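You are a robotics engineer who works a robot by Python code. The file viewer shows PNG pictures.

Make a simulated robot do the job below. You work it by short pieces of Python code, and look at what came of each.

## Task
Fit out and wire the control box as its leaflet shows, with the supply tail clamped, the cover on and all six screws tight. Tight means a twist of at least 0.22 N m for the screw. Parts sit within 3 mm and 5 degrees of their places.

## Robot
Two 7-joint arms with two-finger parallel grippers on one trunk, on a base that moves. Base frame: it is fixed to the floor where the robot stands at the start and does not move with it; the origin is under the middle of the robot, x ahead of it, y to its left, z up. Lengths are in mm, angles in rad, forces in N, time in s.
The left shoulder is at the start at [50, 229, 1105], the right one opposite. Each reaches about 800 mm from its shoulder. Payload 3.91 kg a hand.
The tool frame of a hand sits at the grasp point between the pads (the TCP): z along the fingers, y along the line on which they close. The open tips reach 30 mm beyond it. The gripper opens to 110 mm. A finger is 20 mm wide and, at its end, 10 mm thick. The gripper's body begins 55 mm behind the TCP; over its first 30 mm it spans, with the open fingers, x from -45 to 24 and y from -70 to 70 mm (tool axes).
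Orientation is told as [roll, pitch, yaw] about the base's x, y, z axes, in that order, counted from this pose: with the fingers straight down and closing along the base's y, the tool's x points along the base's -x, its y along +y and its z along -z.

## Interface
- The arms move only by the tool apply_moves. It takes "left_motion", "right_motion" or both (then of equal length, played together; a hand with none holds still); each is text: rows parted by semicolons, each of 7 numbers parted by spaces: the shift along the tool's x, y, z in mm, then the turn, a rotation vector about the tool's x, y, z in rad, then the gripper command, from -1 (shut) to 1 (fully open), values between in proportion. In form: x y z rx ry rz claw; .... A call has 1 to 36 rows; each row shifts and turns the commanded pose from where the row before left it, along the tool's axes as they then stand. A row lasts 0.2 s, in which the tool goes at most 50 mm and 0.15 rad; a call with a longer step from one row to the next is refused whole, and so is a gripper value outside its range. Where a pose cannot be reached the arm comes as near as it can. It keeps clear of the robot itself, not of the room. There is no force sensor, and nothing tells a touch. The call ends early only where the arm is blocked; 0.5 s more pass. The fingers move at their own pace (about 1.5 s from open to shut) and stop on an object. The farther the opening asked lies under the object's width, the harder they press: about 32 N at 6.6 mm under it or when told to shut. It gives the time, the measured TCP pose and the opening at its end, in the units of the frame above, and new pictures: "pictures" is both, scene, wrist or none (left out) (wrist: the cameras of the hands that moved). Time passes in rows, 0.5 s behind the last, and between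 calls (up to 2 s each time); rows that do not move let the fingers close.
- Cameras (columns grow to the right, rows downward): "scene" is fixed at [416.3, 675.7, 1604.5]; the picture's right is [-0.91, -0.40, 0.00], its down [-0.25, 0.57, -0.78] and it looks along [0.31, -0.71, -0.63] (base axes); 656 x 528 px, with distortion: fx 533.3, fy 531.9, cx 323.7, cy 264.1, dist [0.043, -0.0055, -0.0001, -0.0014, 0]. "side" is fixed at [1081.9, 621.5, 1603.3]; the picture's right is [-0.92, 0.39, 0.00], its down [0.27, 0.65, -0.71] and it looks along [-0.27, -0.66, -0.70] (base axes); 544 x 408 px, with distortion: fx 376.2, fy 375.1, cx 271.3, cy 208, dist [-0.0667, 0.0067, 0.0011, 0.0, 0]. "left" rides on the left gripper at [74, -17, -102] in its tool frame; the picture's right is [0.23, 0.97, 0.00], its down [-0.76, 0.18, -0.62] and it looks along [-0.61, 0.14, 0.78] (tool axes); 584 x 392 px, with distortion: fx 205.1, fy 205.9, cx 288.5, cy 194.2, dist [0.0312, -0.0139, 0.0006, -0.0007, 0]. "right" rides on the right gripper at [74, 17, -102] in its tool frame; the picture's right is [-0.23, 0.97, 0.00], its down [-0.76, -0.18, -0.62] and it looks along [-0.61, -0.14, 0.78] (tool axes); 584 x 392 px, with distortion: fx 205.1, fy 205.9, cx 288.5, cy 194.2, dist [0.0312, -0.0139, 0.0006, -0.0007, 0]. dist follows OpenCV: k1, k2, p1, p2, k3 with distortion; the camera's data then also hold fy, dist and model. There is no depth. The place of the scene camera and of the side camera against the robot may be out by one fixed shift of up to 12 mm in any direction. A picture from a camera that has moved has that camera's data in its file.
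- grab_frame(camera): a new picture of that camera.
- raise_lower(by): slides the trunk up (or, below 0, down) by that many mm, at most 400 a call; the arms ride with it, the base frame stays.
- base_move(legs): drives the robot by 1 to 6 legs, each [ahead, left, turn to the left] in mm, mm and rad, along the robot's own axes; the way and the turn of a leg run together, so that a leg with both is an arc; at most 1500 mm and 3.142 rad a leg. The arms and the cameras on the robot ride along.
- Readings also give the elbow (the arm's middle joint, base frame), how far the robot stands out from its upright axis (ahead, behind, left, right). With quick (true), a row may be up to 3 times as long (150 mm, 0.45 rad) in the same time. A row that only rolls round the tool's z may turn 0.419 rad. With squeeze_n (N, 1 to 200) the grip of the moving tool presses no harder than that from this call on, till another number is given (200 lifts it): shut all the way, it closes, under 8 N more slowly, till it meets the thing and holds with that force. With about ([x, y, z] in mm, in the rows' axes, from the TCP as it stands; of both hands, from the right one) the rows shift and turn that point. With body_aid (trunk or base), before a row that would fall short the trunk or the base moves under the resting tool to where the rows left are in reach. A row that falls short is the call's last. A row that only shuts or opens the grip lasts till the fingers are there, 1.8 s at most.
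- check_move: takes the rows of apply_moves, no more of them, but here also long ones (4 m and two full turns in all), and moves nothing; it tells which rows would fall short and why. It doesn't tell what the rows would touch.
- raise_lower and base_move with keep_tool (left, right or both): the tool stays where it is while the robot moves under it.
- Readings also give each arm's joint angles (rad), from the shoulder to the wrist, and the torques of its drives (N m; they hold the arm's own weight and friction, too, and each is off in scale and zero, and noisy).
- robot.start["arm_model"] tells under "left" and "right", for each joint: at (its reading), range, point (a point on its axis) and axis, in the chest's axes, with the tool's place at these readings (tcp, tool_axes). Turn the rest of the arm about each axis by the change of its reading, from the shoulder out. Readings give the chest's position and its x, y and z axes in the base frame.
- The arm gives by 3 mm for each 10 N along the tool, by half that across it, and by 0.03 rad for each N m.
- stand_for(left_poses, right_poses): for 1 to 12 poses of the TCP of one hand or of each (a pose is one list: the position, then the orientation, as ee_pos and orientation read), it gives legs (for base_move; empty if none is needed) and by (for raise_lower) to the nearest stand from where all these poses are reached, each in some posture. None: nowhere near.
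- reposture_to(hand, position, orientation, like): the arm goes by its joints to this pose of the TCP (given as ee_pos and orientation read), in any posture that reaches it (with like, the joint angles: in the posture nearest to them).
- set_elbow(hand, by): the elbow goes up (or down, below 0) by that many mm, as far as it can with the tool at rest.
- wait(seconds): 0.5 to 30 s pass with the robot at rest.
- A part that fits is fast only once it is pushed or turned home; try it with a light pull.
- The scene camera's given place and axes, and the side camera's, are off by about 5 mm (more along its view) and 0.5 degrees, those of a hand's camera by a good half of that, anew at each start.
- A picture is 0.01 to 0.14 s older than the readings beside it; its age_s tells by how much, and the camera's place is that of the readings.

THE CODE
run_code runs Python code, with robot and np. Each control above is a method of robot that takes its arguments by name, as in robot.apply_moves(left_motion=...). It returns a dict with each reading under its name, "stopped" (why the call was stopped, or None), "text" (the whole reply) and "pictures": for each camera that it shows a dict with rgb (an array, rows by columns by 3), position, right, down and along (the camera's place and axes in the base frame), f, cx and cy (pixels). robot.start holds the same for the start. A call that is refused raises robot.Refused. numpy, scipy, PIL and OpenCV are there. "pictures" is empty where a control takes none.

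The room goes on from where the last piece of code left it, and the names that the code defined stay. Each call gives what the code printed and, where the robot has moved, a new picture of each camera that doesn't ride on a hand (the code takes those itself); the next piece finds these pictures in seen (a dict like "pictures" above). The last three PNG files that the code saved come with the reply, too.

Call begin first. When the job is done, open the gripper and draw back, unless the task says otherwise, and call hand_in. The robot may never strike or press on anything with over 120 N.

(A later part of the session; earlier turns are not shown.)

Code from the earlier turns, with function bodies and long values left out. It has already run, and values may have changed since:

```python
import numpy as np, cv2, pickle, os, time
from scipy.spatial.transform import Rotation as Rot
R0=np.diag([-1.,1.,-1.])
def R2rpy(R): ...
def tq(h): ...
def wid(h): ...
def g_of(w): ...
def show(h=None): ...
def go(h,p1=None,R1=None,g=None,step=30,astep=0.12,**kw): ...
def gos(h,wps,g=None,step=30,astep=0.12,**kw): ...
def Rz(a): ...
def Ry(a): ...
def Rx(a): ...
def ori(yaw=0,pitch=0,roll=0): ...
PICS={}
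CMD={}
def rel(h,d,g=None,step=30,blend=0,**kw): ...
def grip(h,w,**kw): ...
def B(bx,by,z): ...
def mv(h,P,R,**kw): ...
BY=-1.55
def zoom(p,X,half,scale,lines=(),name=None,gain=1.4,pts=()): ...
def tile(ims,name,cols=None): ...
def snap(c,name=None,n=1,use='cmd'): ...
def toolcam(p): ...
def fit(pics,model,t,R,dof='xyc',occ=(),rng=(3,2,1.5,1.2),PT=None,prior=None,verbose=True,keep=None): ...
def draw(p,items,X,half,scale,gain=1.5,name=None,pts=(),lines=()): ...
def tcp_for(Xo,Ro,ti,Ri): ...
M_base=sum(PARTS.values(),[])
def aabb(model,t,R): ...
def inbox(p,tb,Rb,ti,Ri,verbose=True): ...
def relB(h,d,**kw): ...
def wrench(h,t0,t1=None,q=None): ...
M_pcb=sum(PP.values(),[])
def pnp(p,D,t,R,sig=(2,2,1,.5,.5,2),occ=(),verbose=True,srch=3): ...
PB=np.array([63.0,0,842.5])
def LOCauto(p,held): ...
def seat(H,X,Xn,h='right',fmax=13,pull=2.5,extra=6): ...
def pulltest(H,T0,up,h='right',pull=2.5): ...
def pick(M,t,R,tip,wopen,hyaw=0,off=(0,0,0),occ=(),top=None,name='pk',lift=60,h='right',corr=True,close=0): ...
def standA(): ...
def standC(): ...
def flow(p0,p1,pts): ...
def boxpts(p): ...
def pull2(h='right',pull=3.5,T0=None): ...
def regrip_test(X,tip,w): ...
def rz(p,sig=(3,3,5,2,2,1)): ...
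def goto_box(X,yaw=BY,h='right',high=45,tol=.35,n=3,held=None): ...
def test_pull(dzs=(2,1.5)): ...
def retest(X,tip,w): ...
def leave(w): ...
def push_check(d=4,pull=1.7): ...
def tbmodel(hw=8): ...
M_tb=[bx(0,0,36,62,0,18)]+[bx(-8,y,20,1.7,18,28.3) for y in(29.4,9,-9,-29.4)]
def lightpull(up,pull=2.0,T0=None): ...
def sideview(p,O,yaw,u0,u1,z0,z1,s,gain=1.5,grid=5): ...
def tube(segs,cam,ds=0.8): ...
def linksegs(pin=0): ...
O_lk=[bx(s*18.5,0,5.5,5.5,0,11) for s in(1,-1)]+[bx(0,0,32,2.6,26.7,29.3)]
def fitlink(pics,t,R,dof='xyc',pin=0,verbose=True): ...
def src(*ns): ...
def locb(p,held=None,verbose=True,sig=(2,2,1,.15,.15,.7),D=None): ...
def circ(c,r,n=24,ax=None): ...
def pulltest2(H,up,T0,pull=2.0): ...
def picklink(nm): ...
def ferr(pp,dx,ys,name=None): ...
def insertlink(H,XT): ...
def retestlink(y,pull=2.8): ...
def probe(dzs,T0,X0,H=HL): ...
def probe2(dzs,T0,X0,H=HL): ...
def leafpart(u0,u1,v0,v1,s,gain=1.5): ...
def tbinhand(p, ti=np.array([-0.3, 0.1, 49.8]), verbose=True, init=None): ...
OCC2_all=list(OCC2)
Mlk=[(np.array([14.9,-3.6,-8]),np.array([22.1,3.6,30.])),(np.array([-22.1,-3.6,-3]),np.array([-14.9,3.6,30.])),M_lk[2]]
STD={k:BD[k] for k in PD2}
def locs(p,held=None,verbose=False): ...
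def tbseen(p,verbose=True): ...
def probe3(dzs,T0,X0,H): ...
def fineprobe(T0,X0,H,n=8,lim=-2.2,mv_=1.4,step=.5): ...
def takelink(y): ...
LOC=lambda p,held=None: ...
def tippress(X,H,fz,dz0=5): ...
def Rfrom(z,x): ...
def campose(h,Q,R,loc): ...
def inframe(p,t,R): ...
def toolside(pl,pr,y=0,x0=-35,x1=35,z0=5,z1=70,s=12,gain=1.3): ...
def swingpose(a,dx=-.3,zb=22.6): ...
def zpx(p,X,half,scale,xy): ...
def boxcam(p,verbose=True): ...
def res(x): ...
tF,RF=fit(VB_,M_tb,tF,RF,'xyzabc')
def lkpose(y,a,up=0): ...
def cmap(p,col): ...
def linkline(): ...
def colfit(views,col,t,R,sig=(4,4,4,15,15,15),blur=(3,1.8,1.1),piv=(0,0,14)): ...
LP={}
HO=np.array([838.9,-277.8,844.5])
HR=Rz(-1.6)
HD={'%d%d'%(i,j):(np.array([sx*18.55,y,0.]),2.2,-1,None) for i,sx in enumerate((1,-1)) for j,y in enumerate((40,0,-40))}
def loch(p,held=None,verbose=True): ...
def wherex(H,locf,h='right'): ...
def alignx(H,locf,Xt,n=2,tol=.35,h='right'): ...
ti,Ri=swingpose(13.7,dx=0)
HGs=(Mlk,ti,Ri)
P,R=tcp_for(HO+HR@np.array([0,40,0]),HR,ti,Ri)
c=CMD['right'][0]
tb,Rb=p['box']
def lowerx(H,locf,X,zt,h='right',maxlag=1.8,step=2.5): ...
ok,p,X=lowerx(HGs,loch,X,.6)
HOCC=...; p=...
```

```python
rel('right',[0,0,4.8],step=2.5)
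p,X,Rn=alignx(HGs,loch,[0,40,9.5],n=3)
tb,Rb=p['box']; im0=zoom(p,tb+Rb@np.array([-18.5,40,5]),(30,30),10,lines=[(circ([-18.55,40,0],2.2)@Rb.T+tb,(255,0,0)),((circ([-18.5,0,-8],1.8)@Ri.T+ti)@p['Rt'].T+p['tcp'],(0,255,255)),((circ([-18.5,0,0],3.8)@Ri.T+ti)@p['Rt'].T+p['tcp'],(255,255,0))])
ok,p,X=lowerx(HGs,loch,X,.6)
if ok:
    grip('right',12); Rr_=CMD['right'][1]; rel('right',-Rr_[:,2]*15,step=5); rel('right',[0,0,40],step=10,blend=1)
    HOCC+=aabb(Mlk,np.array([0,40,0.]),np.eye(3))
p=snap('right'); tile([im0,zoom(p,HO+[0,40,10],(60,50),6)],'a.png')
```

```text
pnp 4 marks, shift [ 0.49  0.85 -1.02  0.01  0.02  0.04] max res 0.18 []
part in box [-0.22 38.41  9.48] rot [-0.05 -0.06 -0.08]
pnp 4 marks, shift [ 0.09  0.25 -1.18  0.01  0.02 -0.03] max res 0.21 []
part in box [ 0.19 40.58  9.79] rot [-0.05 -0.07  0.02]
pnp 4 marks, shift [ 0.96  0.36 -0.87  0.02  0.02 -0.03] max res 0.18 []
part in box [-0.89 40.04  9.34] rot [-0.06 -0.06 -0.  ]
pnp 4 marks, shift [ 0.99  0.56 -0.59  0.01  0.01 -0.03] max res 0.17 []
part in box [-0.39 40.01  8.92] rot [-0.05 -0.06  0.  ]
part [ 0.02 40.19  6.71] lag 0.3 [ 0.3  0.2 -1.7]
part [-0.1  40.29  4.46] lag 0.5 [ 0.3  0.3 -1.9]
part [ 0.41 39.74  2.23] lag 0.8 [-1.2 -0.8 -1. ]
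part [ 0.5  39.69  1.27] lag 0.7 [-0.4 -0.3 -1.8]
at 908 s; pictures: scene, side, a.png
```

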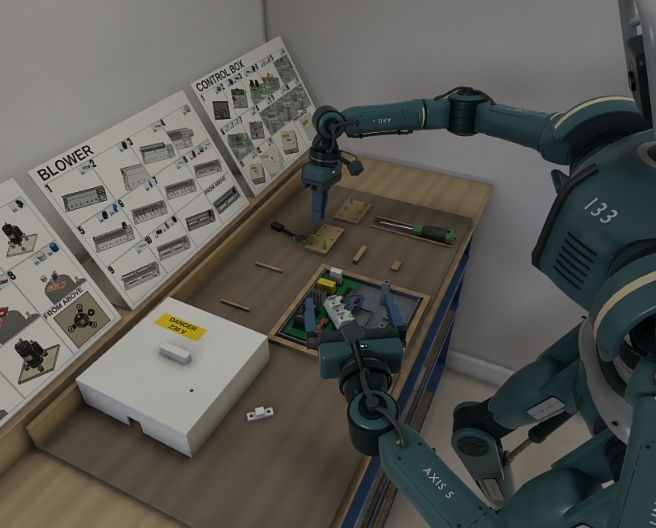

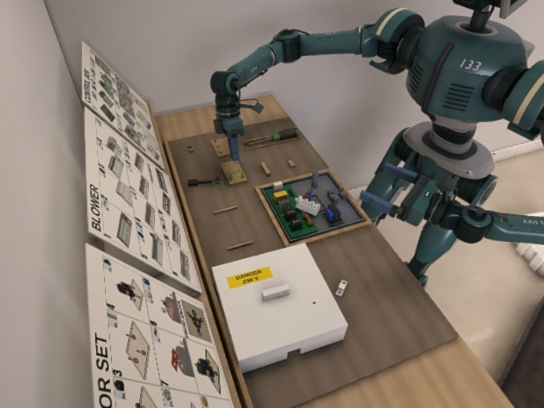

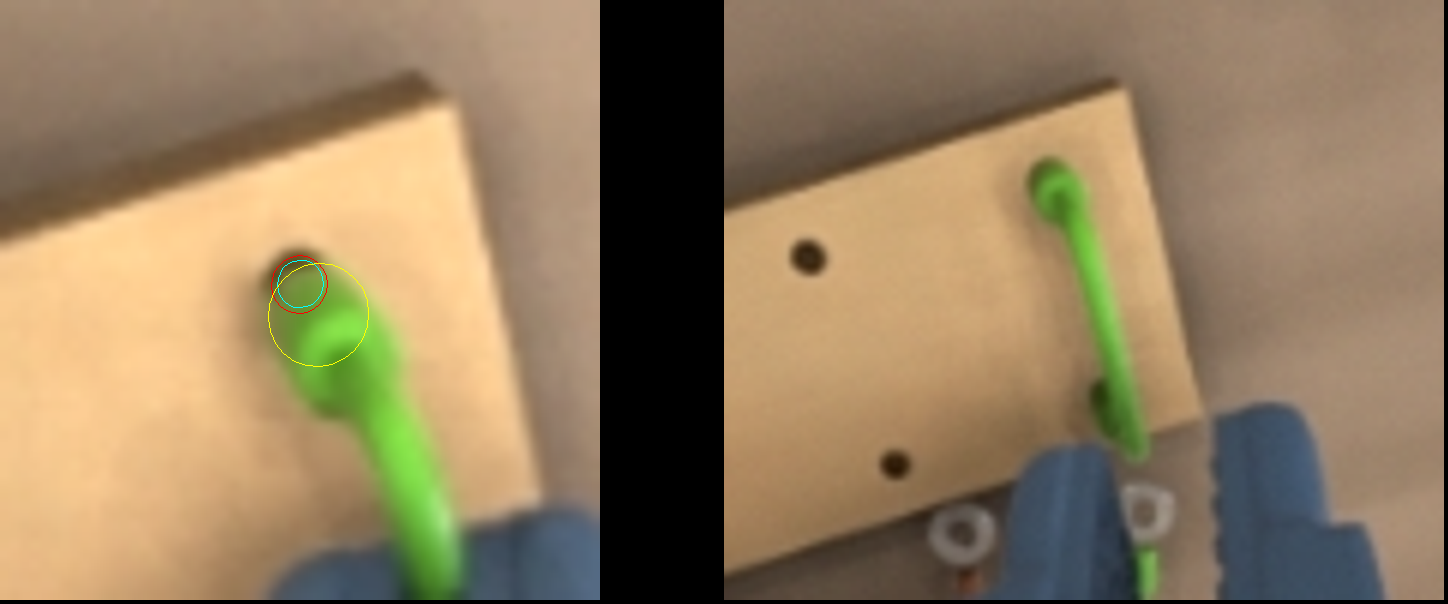

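```python
def linkpts(t,R):
    P=[(x,0,28,1.9) for x in np.arange(-11.5,11.6,1)]
    for s in(1,-1):
        P+=[(s*(11.5+7*np.sin(a)),0,21+7*np.cos(a),1.9) for a in np.linspace(0,1.57,10)]+[(s*18.5,0,z,1.9) for z in np.arange(-8,21,1.)]+[(s*18.5,0,z,3.8) for z in np.arange(2,10,1.)]
    P=np.array(P,float); return P[:,:3]@R.T+t,P[:,3]
def fingboxes(w):
    out=[]
    for s in(1,-1):
        for z0,z1,th in((9,29,10),(-15,9,15),(-55,-15,21)):
            ys=sorted((.25+s*w/2,.25+s*(w/2+th))); out.append((np.array([-10.2,ys[0],z0]),np.array([10.2,ys[1],z1])))
    out.append((np.array([-45,-70,-85.]),np.array([24,70,-55.]))); out.append((np.array([-50,-50,-200.]),np.array([95,50,-85.])))
    return out
def clear(P,Rh,w,X,r=0,which=None):
    Y=(X-P)@Rh; m=[]
    for i,(lo,hi) in enumerate(fingboxes(w)):
        if which is not None and i not in which: continue
        d=np.maximum(lo-Y,Y-hi); dist=np.where((d>0).any(1),np.linalg.norm(np.maximum(d,0),axis=1),d.max(1))-r; m.append(dist.min())
    return min(m)
def boxpoints(model,t=np.zeros(3),R=np.eye(3),ds=2):
    P=[]
    for lo,hi in model:
        g=[np.linspace(lo[k],hi[k],max(2,int((hi[k]-lo[k])/ds)+1)) for k in range(3)]
        G=np.stack(np.meshgrid(*g),-1).reshape(-1,3); on=((G==lo)|(G==hi)).any(1); P.append(G[on])
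    return np.vstack(P)@R.T+t
STATIC=np.vstack([boxpoints([b for b in M_base if b[1][2]>845],ds=3),boxpoints([(lo+PB,hi+PB) for lo,hi in M_pcb[1:]]),boxpoints(OCC2_all[:8])])
TBP=boxpoints(M_tb,tF,RF)
tb_,Rb_=LP['brown']; u=Rb_[:,0]; XB,rB=linkpts(*LP['blue']); XN,rN=linkpts(*LP['brown'])
dn=np.array([0,0,-1.]); dn=dn-u*(dn@u); dn/=np.linalg.norm(dn); lat=np.cross(u,dn); print('u',u.round(2),'lat',lat.round(2),'link up.lat',(Rb_[:,2]@lat).round(2))
def rakepose(th,x,depth,w,gap=1.3):
    a=dn*np.cos(np.radians(th))-lat*np.sin(np.radians(th)); Rh=Rfrom(a,-u); c=Rh[:,1]*np.sign(Rh[:,1]@lat)
    Q=tb_+Rb_@np.array([x,0,28]); P=Q-a*(29-depth)+c*(w/2-1.9-gap)-Rh[:,1]*.25; return P,Rh,c
for th in(10,20,30,40):
    for x in(-10,-6,-2):
        P,Rh,c=rakepose(th,x,1.0,24); print(th,x,'blue %.1f brown %.1f TB %.1f static %.1f'%(clear(P,Rh,24,XB,rB),clear(P,Rh,24,XN,rN),clear(P,Rh,24,TBP),clear(P,Rh,24,STATIC)))
```

```text
u [-0.43 -0.81 -0.39] lat [ 0.88 -0.47 -0.  ] link up.lat -0.45
10 -10 blue 0.1 brown 1.3 TB 12.0 static 28.8
10 -6 blue -0.2 brown 1.3 TB 14.4 static 27.7
10 -2 blue -0.4 brown 1.3 TB 14.4 static 27.0
20 -10 blue 0.9 brown 1.3 TB 9.5 static 24.1
20 -6 blue 0.6 brown 1.3 TB 9.5 static 22.6
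20 -2 blue 0.2 brown 1.3 TB 9.5 static 21.8
30 -10 blue 1.7 brown 1.3 TB 4.2 static 19.6
30 -6 blue 1.2 brown 1.3 TB 4.2 static 18.1
30 -2 blue 0.8 brown 1.3 TB 4.2 static 17.1
40 -10 blue 2.3 brown 1.3 TB 0.4 static 15.6
40 -6 blue 1.8 brown 1.3 TB 0.4 static 14.6
40 -2 blue 1.3 brown 1.3 TB 0.4 static 13.6
at 908 s; pictures: none, as the robot has not moved
```

```python
w=22
P,Rh,c=rakepose(28,-6,0.9,w)
for s in(0,5,10,15,20,25): print(s,'TB %.1f static %.1f'%(clear(P+lat*s,Rh,w,TBP),clear(P+lat*s,Rh,w,STATIC)))
def W_(P,R=None): return (B(*P),Rz(BY)@R) if R is not None else B(*P)
grip('right',w)
Pw,Rw=W_(P-Rh[:,2]*60,Rh); print(Pw,np.degrees(R2rpy(Rw)))
c0=CMD['right'][0]; go('right',[c0[0],c0[1],1010],step=20)
r=mv('right',Pw+[0,0,35],Rw); show('right')
if r:
    go('right',Pw,Rw,step=10); p1=snap('right'); q1=boxcam(p1)
    go('right',B(*(P-Rh[:,2]*12)),Rw,step=8); p2=snap('right'); q2=boxcam(p2); print('hand error',(q2['tcp']-(P-Rh[:,2]*12)).round(2))
    ims=[]
    for q in(q1,q2):
        it=[(O_lk,t,R,tube(linksegs(8),R.T@(q['position']-t))) for t,R in LP.values()]+[(M_tb,tF,RF)]
        ims.append(draw(q,it,[5,-5,880],(55,55),8))
    tile(ims,'a.png')
```

```text
0 TB 5.7 static 20.1
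5 TB 7.7 static 20.0
10 TB 10.0 static 20.4
15 TB 12.4 static 17.9
20 TB 15.8 static 13.4
25 TB 18.8 static 9.1
[ 710.90643168 -115.27591596  959.83903579] [ -28.           23.06401717 -119.54075213]
right [709.8, -114.9, 995.3] [-0.492, 0.398, -2.087] w 21.6 q [1.3, 0.9, -1.32, 1.69, -1.21, 1.3, -0.21] elb [579.0, -455.6, 1133.4]
pnp 9 marks, shift [ 1.17 -1.17 -0.38  0.01 -0.05 -0.15] max res 1.14 ['h1']
pnp 12 marks, shift [ 0.76 -1.77 -1.1   0.03 -0.04 -0.21] max res 1.18 ['h1', 'e3']
hand error [-0.41  2.03  1.53]
at 917 s; pictures: scene, side, a.png
```

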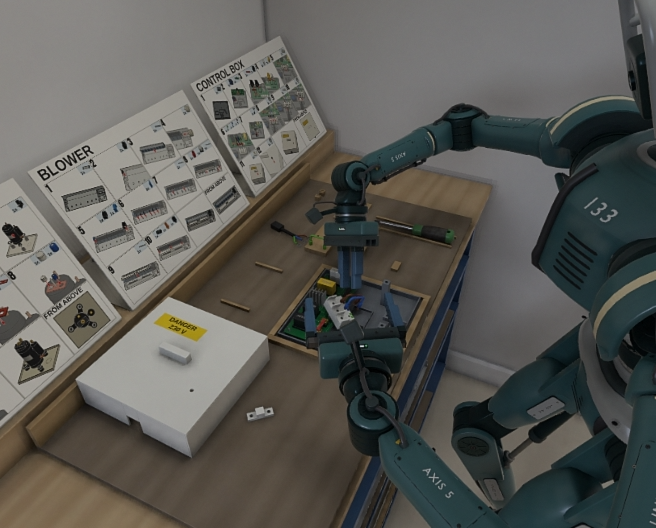

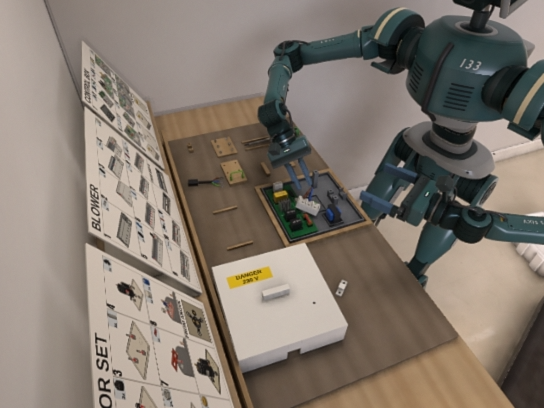

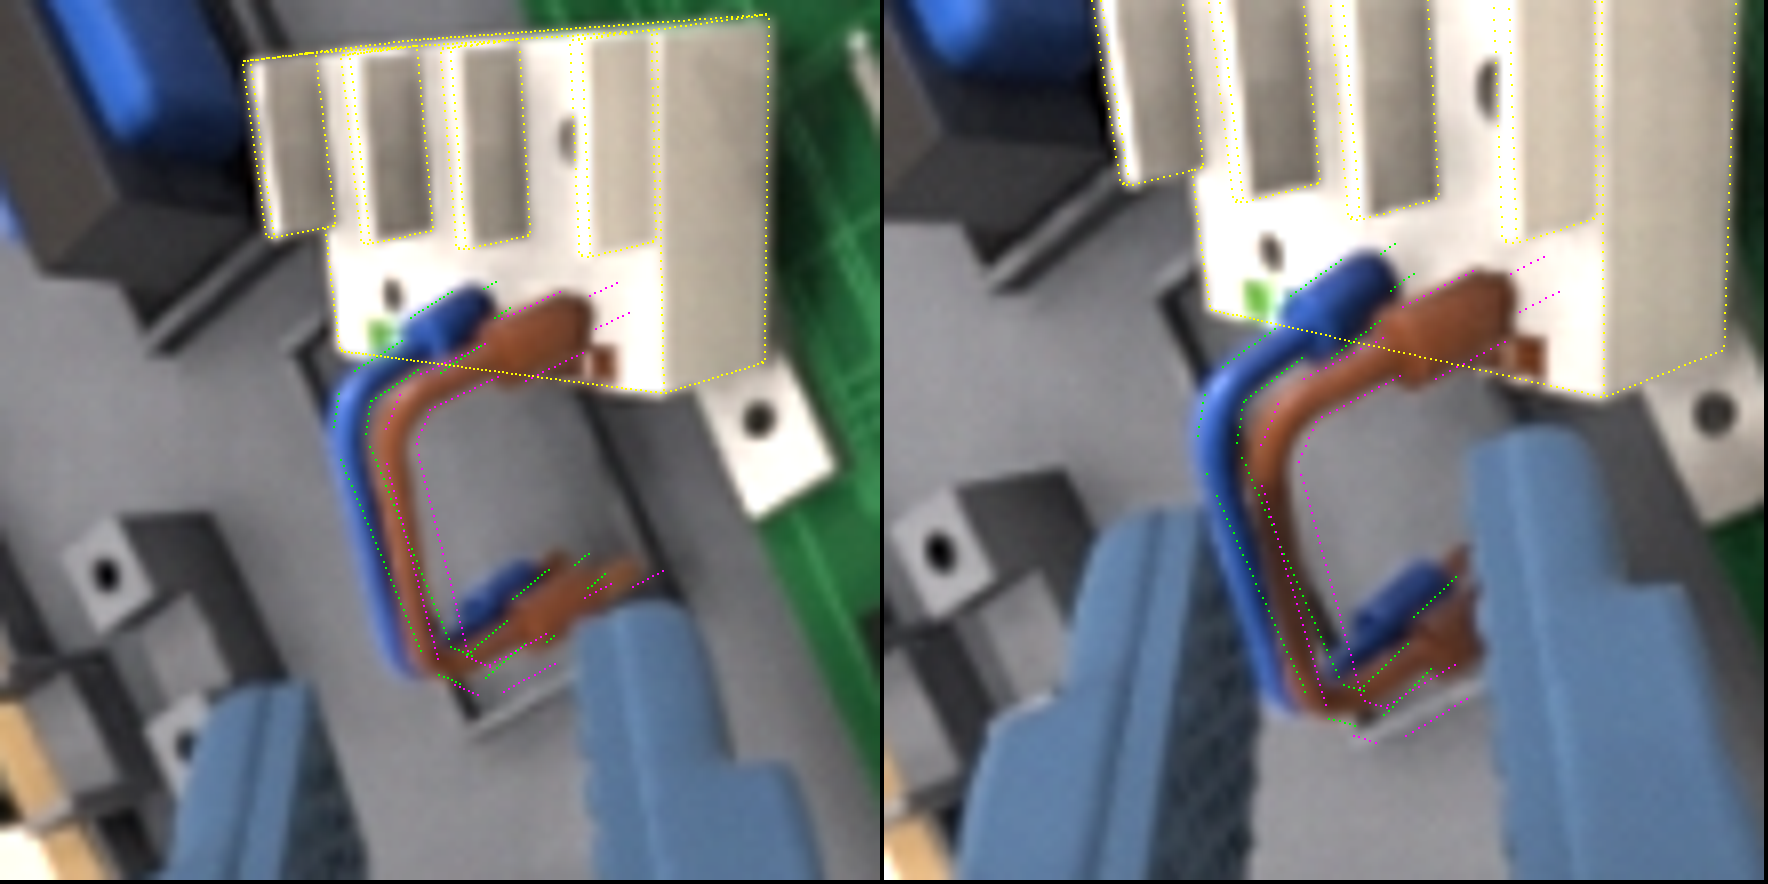

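```python
go('right',Pw+[0,0,10],Rw,step=10)
r=mv('right',B(10,-15,975),ori(-60)); p3=snap('right'); q3=boxcam(p3)
r=mv('right',B(0,-20,975),ori(-150)); p4=snap('right'); q4=boxcam(p4)
def refitlinks(views,cols=('blue','brown')):
    for col in cols:
        t,R=colfit(views,col,*LP[col],sig=(1,1,1,10,10,15),piv=(-18.5,0,-3)); LP[col]=(t,R); Rl_=RF.T@R
        print(' TB end',(RF.T@(t+R@np.array([-18.5,0,0])-tF)).round(1),'free end',(RF.T@(t+R@np.array([18.5,0,0])-tF)).round(1),'up',Rl_[:,2].round(2),'| bar',(t+R@np.array([-12,0,28])).round(1),(t+R@np.array([12,0,28])).round(1),'free tip',(t+R@np.array([18.5,0,-8])).round(1))
def drawlinks(views,X=(5,-5,880),half=50,sc=8,cols=2):
    return tile([draw(q,[(O_lk,t,R,tube(linksegs(8),R.T@(q['position']-t))) for t,R in LP.values()],X,(half,half),sc) for q in views],'a.png',cols=cols)
refitlinks([q1,q2,q3,q4]); drawlinks([q1,q2,q3,q4])
```

```text
pnp 7 marks, shift [ 1.49 -1.7  -0.27 -0.   -0.04  0.39] max res 0.94 ['d6']
pnp 9 marks, shift [ 0.47 -1.54 -0.09 -0.   -0.02 -0.11] max res 1.4 ['h2']
blue shift [ -0.36   0.55   0.     1.32   0.33 -13.1 ] score 0.64
 TB end [10.7  0.2 19.3] free end [47.1 -1.  12.7] up [0.18 0.17 0.97] | bar [ -1.5  -2.5 891.4] [-12.6 -21.5 881.8] free tip [ -3.7 -17.1 846.6]
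brown shift [  0.64  -0.92   0.31  -0.37  -0.94 -10.73] score 0.72
 TB end [11.2 17.4 18.6] free end [46.9 10.7 11.7] up [ 0.17 -0.12  0.98] | bar [  4.9  -7.  893.4] [ -8.6 -23.6 882.7] free tip [  7.5 -25.  849.9]
at 924 s; pictures: scene, side, a.png
```

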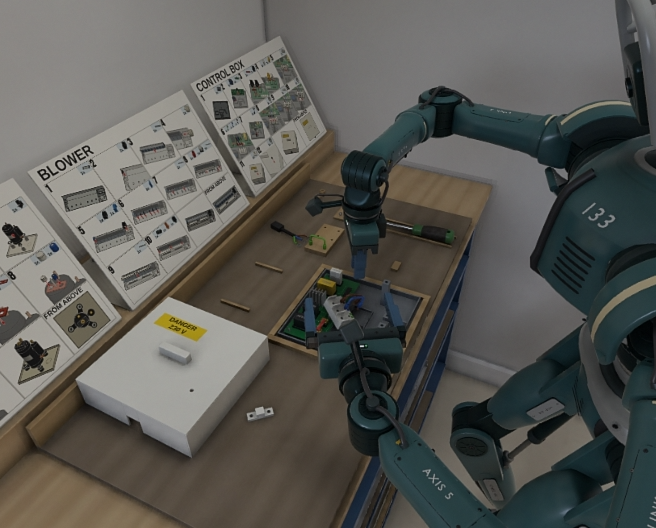

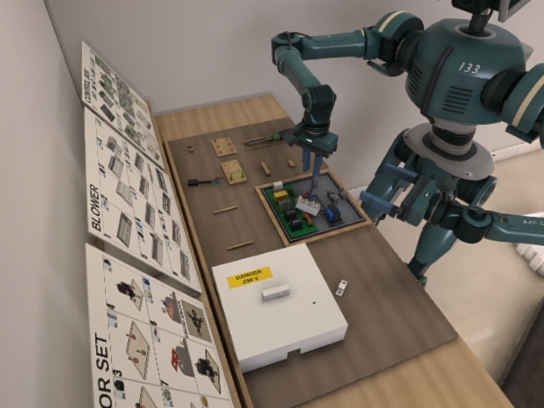

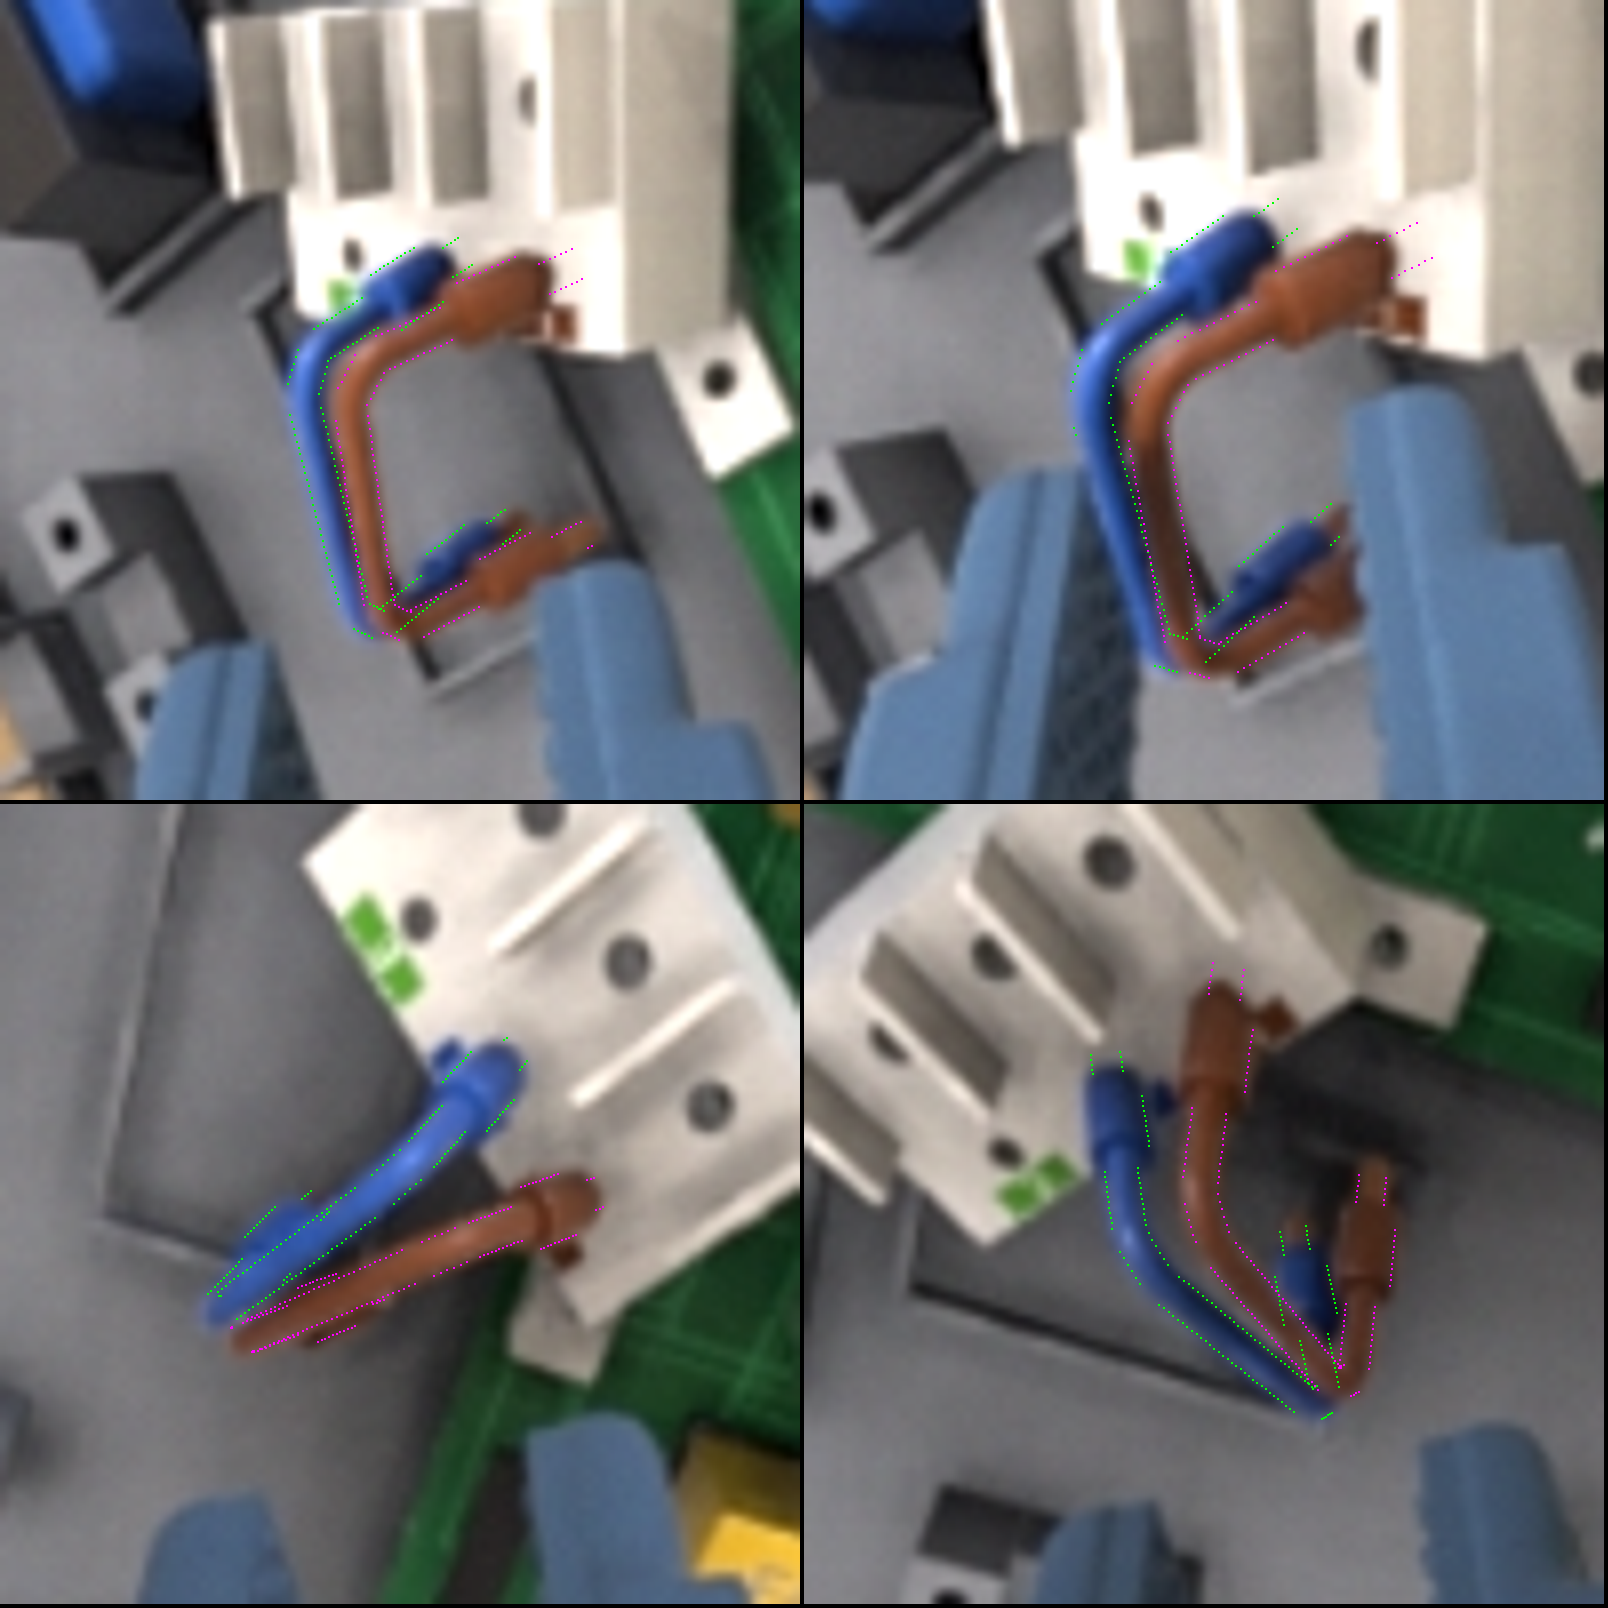

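```python
def rakeplan(th=28,x=-7,depth=1.0):
    global tb_,Rb_,u,dn,lat,XB,rB,XN,rN
    tb_,Rb_=LP['brown']; u=Rb_[:,0]; XB,rB=linkpts(*LP['blue']); XN,rN=linkpts(*LP['brown'])
    dn=np.array([0,0,-1.]); dn=dn-u*(dn@u); dn/=np.linalg.norm(dn); lat=np.cross(u,dn)
    P,Rh,c=rakepose(th,x,depth,w); print('clear blue %.1f brown %.1f TB %.1f static %.1f'%(clear(P,Rh,w,XB,rB),clear(P,Rh,w,XN,rN),clear(P,Rh,w,TBP),clear(P,Rh,w,STATIC))); return P,Rh
def spinlinks(a):
    for col in LP:
        t,R=LP[col]; piv=t+R@np.array([-18.5,0,0]); R2=R@Rz(a); LP[col]=(piv+R2@np.array([18.5,0,0]),R2)
def tobox(P,Rh,step=4,n=2,tol=.4,h='right'):
    """servo the TCP to box point P"""
    for i in range(n+1):
        q=boxcam(snap(h),False); d=P-q['tcp']
        if i==n or np.abs(d).max()<tol: break
        relB(h,d*(1 if i==0 else .8),step=step)
    print('left over',d.round(2)); return q
for k in('h1','h2'): STD.pop(k,None)
spinlinks(-2.5); P,Rh=rakeplan()
Pw,Rw=W_(P-Rh[:,2]*40,Rh); r=mv('right',Pw,Rw)
relB('right',Rh[:,2]*32,step=8); q5=tobox(P-Rh[:,2]*8,Rh,n=1)
for col in LP: LP[col]=colfit([q5],col,*LP[col],sig=(.2,.2,.2,1,1,10),piv=(-18.5,0,0))
P,Rh2=rakeplan(); print(np.degrees(Rot.from_matrix(Rh2@Rh.T).as_rotvec()).round(1))
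q6=tobox(P,Rh,step=3,n=2)
relB('right',lat*14,step=2.5); q7=boxcam(snap('right'),False)
drawlinks([q5,q6,q7],half=50,sc=6,cols=3)
```

```text
clear blue 0.3 brown 1.3 TB 7.7 static 20.7
left over [-0.02 -0.41 -0.1 ]
blue shift [-0.17 -0.06 -0.06 -0.77  0.06  1.44] score 0.48
brown shift [-0.01 -0.03  0.03  0.   -0.4   2.55] score 0.57
clear blue 0.9 brown 1.3 TB 7.3 static 20.8
[-1.   0.8  2.5]
left over [-0.53 -0.03  0.04]
at 930 s; pictures: scene, side, a.png
```

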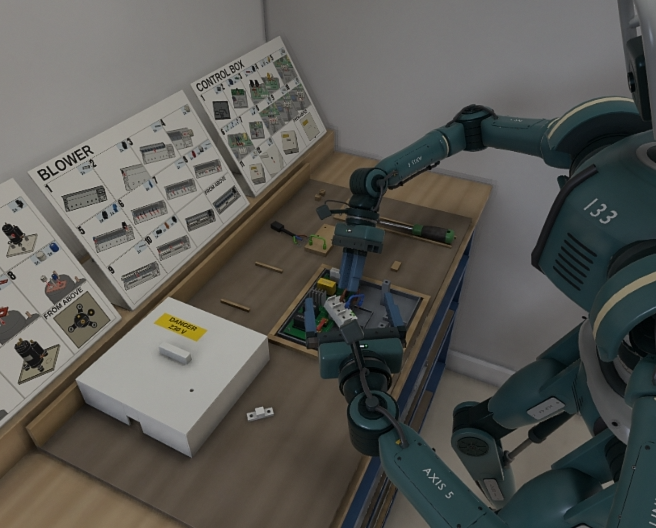

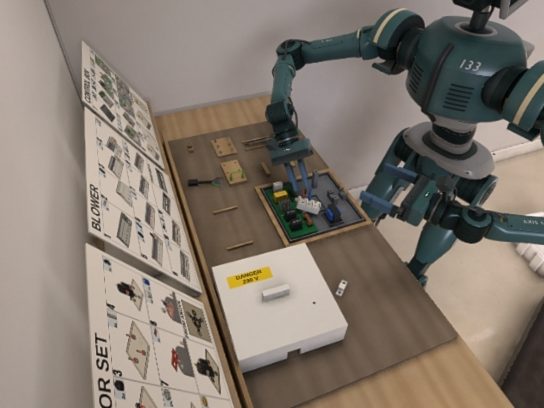

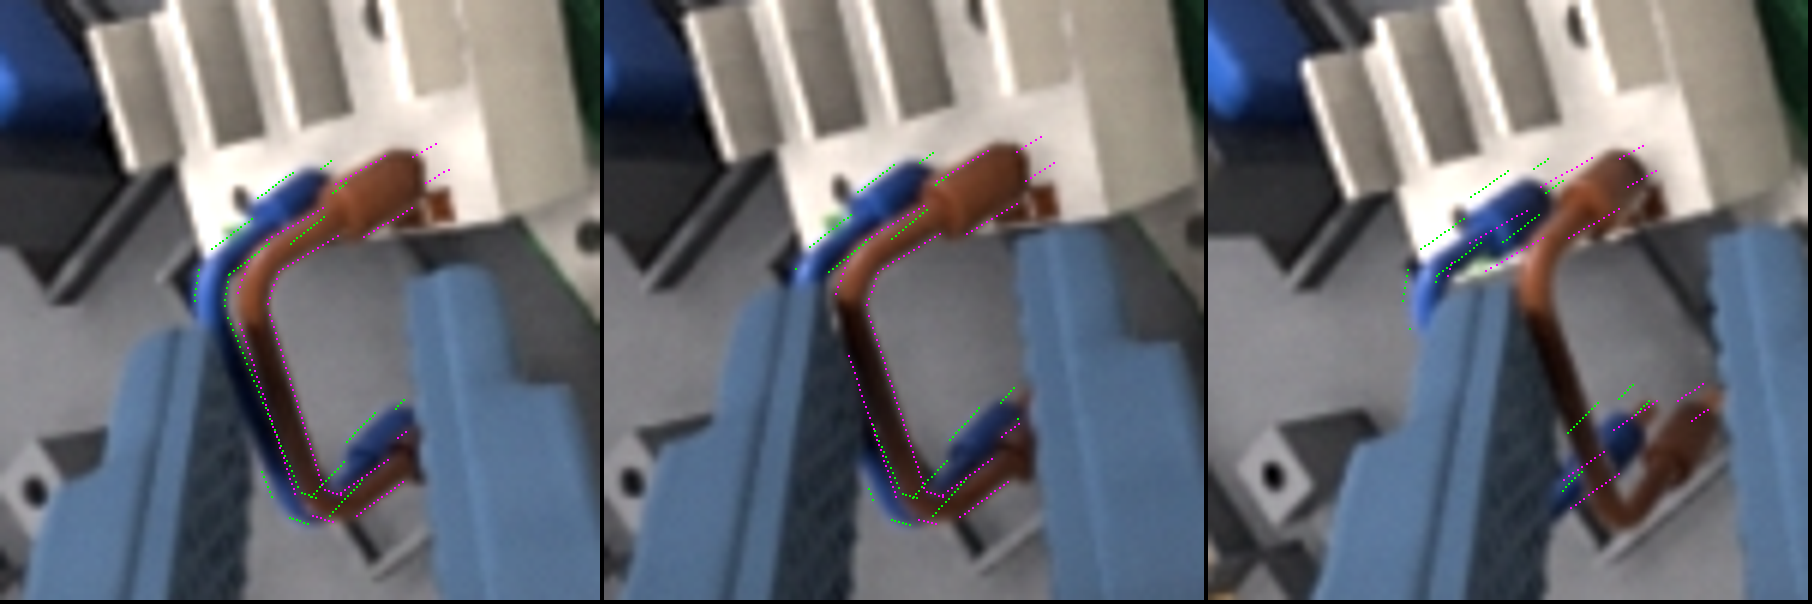

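```python
def refitTB(views,rng=(6,4,3,2,1.5,1.2)):
    global tF,RF,TBP
    t0,R0_=tF.copy(),RF.copy()
    tF,RF=fit(views,M_tb,tF,RF,'xyzabc',rng=rng); TBP=boxpoints(M_tb,tF,RF); D=RF@R0_.T
    print('TB moved',(tF-t0).round(1),np.degrees(Rot.from_matrix(D).as_rotvec()).round(1),'corners z',[round((tF+RF@np.array([sx,sy,0]))[2],1) for sx in(-18,18) for sy in(-31,31)])
    for col in LP: t,R=LP[col]; LP[col]=(tF+D@(t-t0),D@R)
refitTB([q7]); 
t,R=LP['brown']; piv=t+R@np.array([-18.5,0,-3]); R2=R@Rx(-18); LP['brown']=(piv+R2@np.array([18.5,0,3]),R2)
for col in LP: LP[col]=colfit([q7],col,*LP[col],sig=(.4,.4,.4,8,2,8),piv=(-18.5,0,-3))
for col,(t,R) in LP.items(): print(col,'up in TB',(RF.T@R[:,2]).round(2),'dir',(RF.T@R[:,0]).round(2),'bar in tool',(q7['Rt'].T@(t+R@np.array([-12,0,28])-q7['tcp'])).round(1),(q7['Rt'].T@(t+R@np.array([12,0,28])-q7['tcp'])).round(1),'up in tool',(q7['Rt'].T@R[:,2]).round(2))
tile([draw(q7,[(O_lk,t,R,tube(linksegs(8),R.T@(q7['position']-t))) for t,R in LP.values()]+[(M_tb,tF,RF)],[15,5,875],(70,70),7)],'a.png')
```

```text
fit t [ 21.32  17.73 853.74] n 301 / 451 res 0.26
TB moved [-2.2 -1.6  0.6] [-1.   4.5  5.1] corners z [np.float64(849.1), np.float64(864.7), np.float64(842.8), np.float64(858.4)]
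blue shift [-0.21 -0.23 -0.03  1.85  1.89 -0.68] score 0.43
brown shift [-0.16 -0.59  0.21 -4.09 -0.68  0.11] score 0.65
blue up in TB [0.21 0.15 0.97] dir [ 0.98 -0.07 -0.21] bar in tool [  0.5 -25.2  36.5] [-22.9 -21.4  32.6] up in tool [ 0.07 -0.48 -0.88]
brown up in TB [0.21 0.26 0.94] dir [ 0.97 -0.18 -0.17] bar in tool [ 5.6 -8.7 25.3] [-18.1  -7.5  22.3] up in tool [ 0.1  -0.38 -0.92]
at 930 s; pictures: a.png
```

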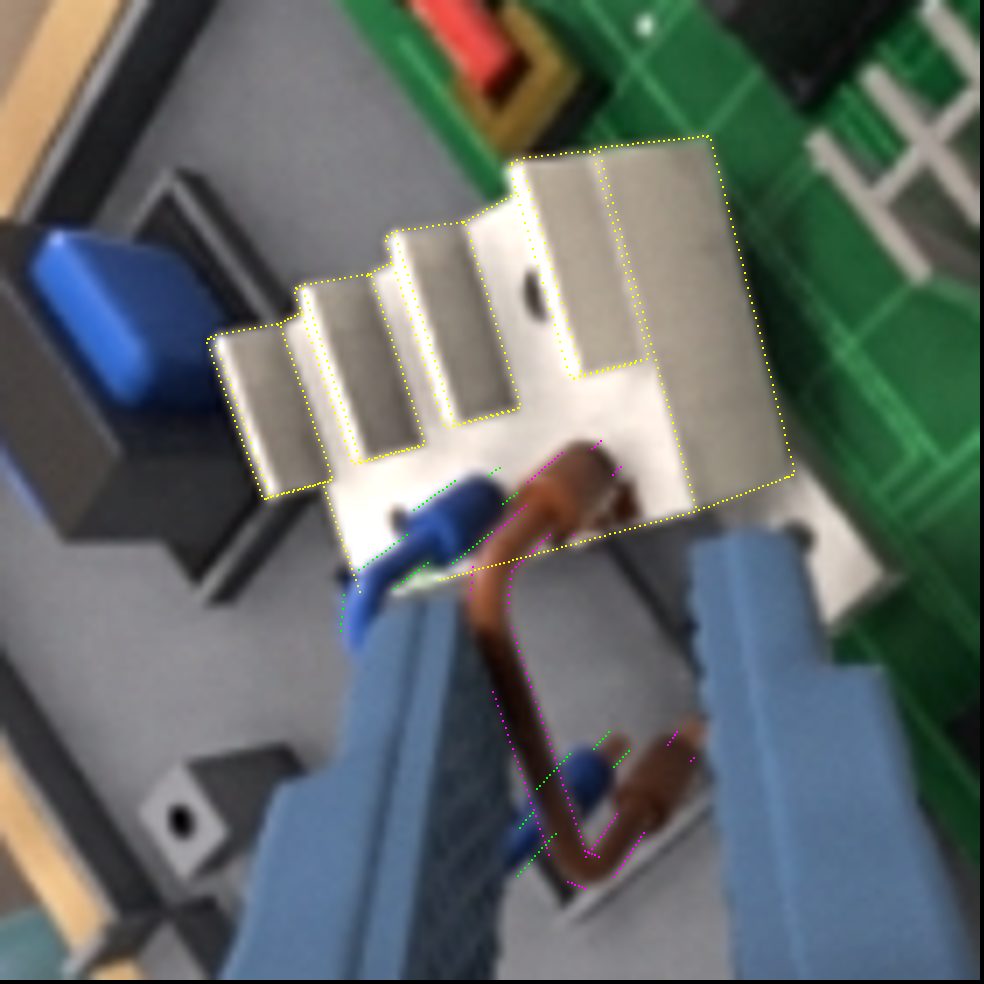

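```python
def relT(h,d,**kw): return rel(h,CMD[h][1]@np.array(d,float),**kw)
relT('right',[-3,-1.5,0],step=2)
for wn in (18,14,10,6.5):
    relT('right',[0,-2,0],g=g_of(wn),step=2)
print(wid('right'))
q8=boxcam(snap('right'),False)
grip('right',0); print(wid('right'))
q9=boxcam(snap('right'),False)
refitTB([q9])
for col in LP: LP[col]=colfit([q9],col,*LP[col],sig=(.6,.6,.6,8,3,8),piv=(-18.5,0,-3))
for col,(t,R) in LP.items(): print(col,'up in TB',(RF.T@R[:,2]).round(2),'dir',(RF.T@R[:,0]).round(2),'bar in tool',(q9['Rt'].T@(t+R@np.array([-12,0,28])-q9['tcp'])).round(1),(q9['Rt'].T@(t+R@np.array([12,0,28])-q9['tcp'])).round(1),'up in tool',(q9['Rt'].T@R[:,2]).round(2))
tile([zoom(q8,[15,5,875],(70,70),6),draw(q9,[(O_lk,t,R,tube(linksegs(8),R.T@(q9['position']-t))) for t,R in LP.values()]+[(M_tb,tF,RF)],[15,5,875],(70,70),6)],'a.png')
```

```text
5.9
2.5
fit t [ 19.36  15.81 853.  ] n 312 / 483 res 0.28
TB moved [-2.  -1.9 -0.7] [-3.  -2.3  4.3] corners z [np.float64(846.0), np.float64(865.2), np.float64(840.8), np.float64(860.0)]
blue shift [-0.29 -0.61  0.38 -1.29  0.01 -0.05] score 0.41
brown shift [-0.02 -0.77  0.31 -1.32 -1.37 -1.39] score 0.32
blue up in TB [0.22 0.17 0.96] dir [ 0.98 -0.07 -0.21] bar in tool [  1.1 -15.4  36.4] [-21.6 -10.   31. ] up in tool [ 0.09 -0.48 -0.87]
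brown up in TB [0.19 0.28 0.94] dir [ 0.97 -0.19 -0.14] bar in tool [ 8.6  0.  25.3] [-14.8   2.2  20.5] up in tool [ 0.15 -0.39 -0.91]
at 935 s; pictures: scene, side, a.png
```

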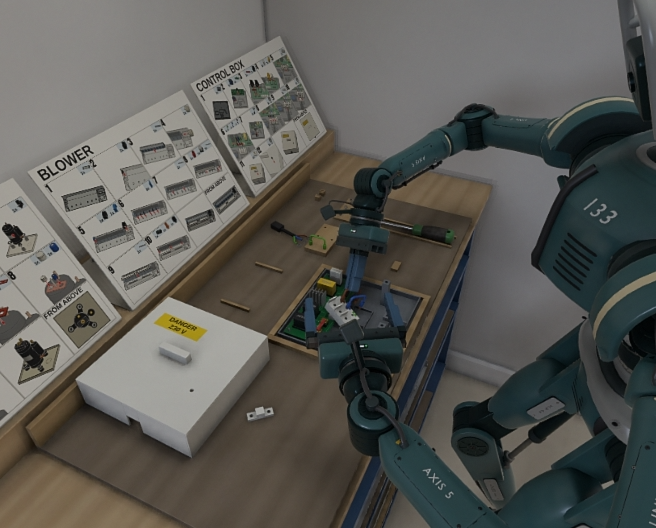

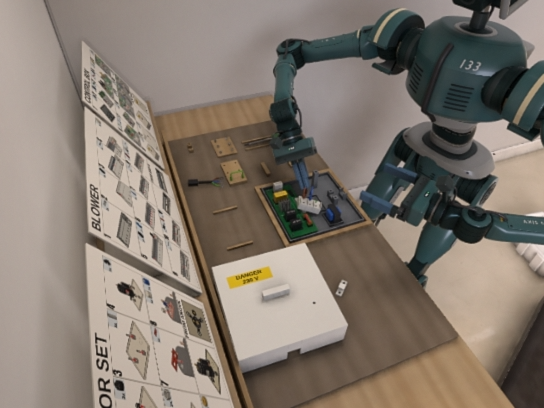

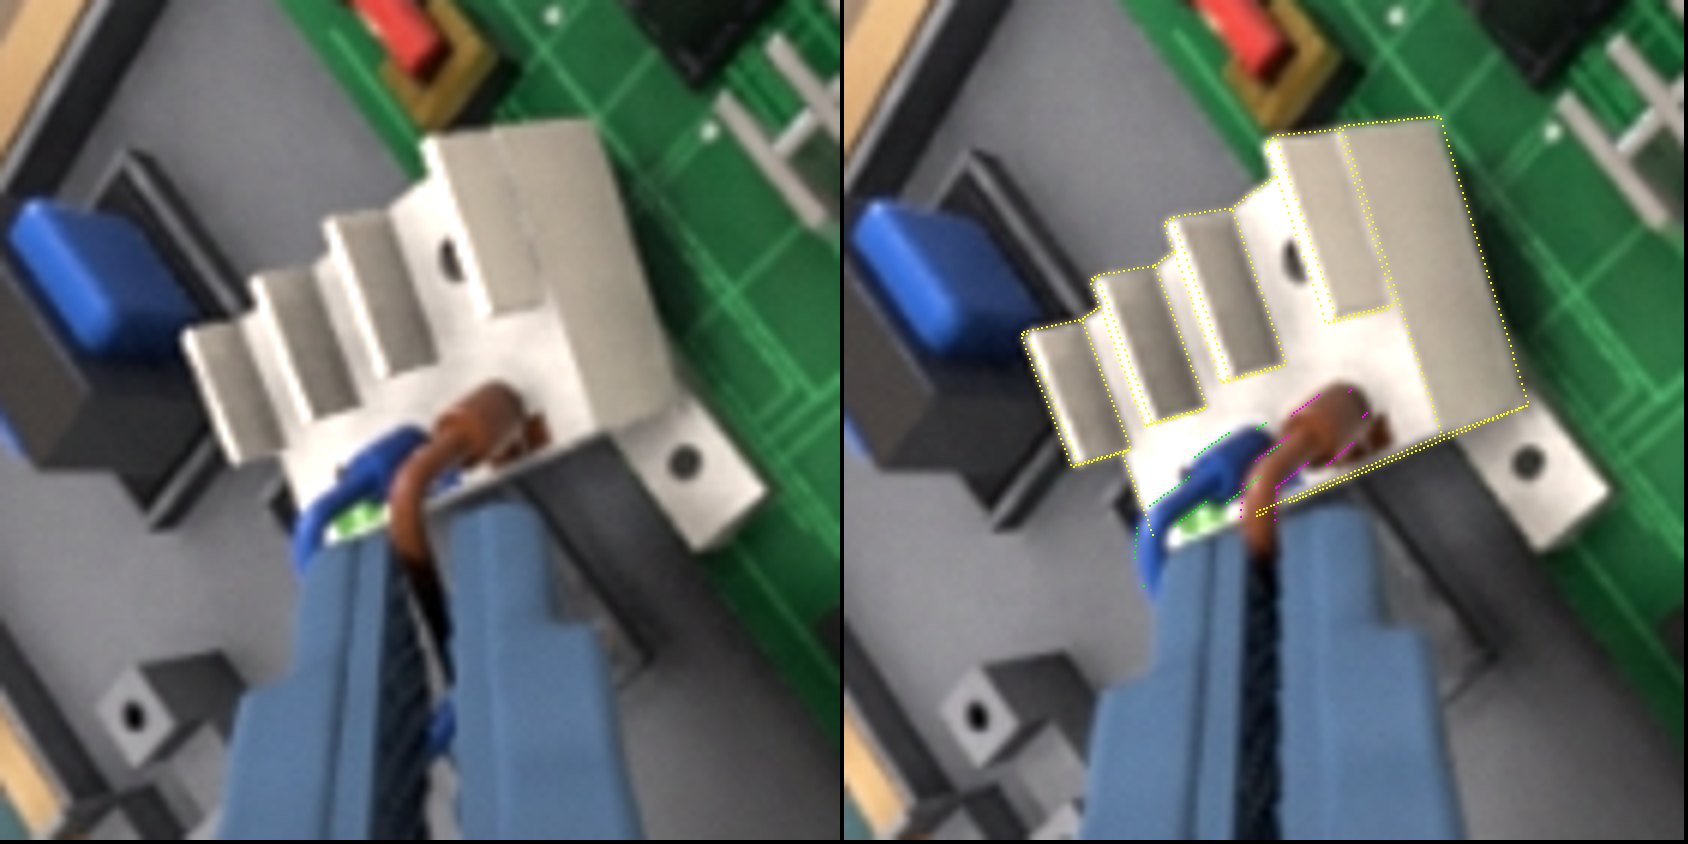

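```python
def turnabout(h,piv,Rd,step=2.5):
    P,R=CMD[h]; n=max(1,int(np.ceil(np.linalg.norm(Rot.from_matrix(Rd).as_rotvec())/.05))); rv=Rot.from_matrix(Rd).as_rotvec()
    wps=[]
    for i in range(1,n+1):
        Ri_=Rot.from_rotvec(rv*i/n).as_matrix(); wps.append((piv+Ri_@(P-piv),Ri_@R))
    return gos(h,wps,step=step,blend=0)
def rot2(a,b):
    a=np.array(a,float)/np.linalg.norm(a); b=np.array(b,float)/np.linalg.norm(b); v=np.cross(a,b); s_=np.linalg.norm(v)
    return Rot.from_rotvec(v/s_*np.arctan2(s_,a@b)).as_matrix() if s_>1e-9 else np.eye(3)
t,R=LP['brown']; tiN=q9['Rt'].T@(t-q9['tcp']); RiN=q9['Rt'].T@R
piv_t=q9['Rt'].T@(tF+RF@np.array([10,18,15])-q9['tcp']); piv=CMD['right'][0]+CMD['right'][1]@piv_t
Rd=Rz(BY)@rot2(R[:,2],RF@np.array([.03,.08,1]))@Rz(BY).T
turnabout('right',piv,Rd)
ims=[]
for i in range(4):
    q=boxcam(snap('right'),False); refitTB([q]); Rl_=q['Rt']@RiN; tl=q['tcp']+q['Rt']@tiN
    print('  ferrule in TB',(RF.T@(tl+Rl_@np.array([-18.5,0,0])-tF)).round(1),'up',(RF.T@Rl_[:,2]).round(2)); ims.append(zoom(q,[15,5,875],(70,70),4))
    if i==3 or (i>0 and np.linalg.norm(tF-tprev)>2): break
    tprev=tF.copy(); relB('right',RF[:,2]*3.5,step=2)
tile(ims,'a.png',cols=2)
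```

```text
fit t [ 18.02  15.12 852.49] n 302 / 450 res 0.26
TB moved [-1.3 -0.7 -0.5] [-2.2  0.7  4. ] corners z [np.float64(844.7), np.float64(864.1), np.float64(840.9), np.float64(860.3)]
  ferrule in TB [10.4 17.3 18.4] up [0.05 0.07 1.  ]
fit t [ 17.82  15.34 852.54] n 301 / 452 res 0.26
TB moved [-0.2  0.2  0.1] [0.4 0.  0. ] corners z [np.float64(845.0), np.float64(864.1), np.float64(840.9), np.float64(860.1)]
  ferrule in TB [10.6 16.6 21.5] up [0.05 0.07 1.  ]
fit t [ 17.84  15.35 852.55] n 304 / 451 res 0.25
TB moved [0. 0. 0.] [-0.1  0.  -0. ] corners z [np.float64(844.9), np.float64(864.1), np.float64(841.0), np.float64(860.2)]
  ferrule in TB [10.3 17.5 24.5] up [0.05 0.07 1.  ]
fit t [ 17.83  15.43 852.43] n 295 / 454 res 0.25
TB moved [-0.   0.1 -0.1] [ 0.1 -0.1  0.1] corners z [np.float64(844.8), np.float64(864.1), np.float64(840.8), np.float64(860.0)]
  ferrule in TB [10.4 16.7 28. ] up [0.05 0.07 1.  ]
at 938 s; pictures: scene, side, a.png
```

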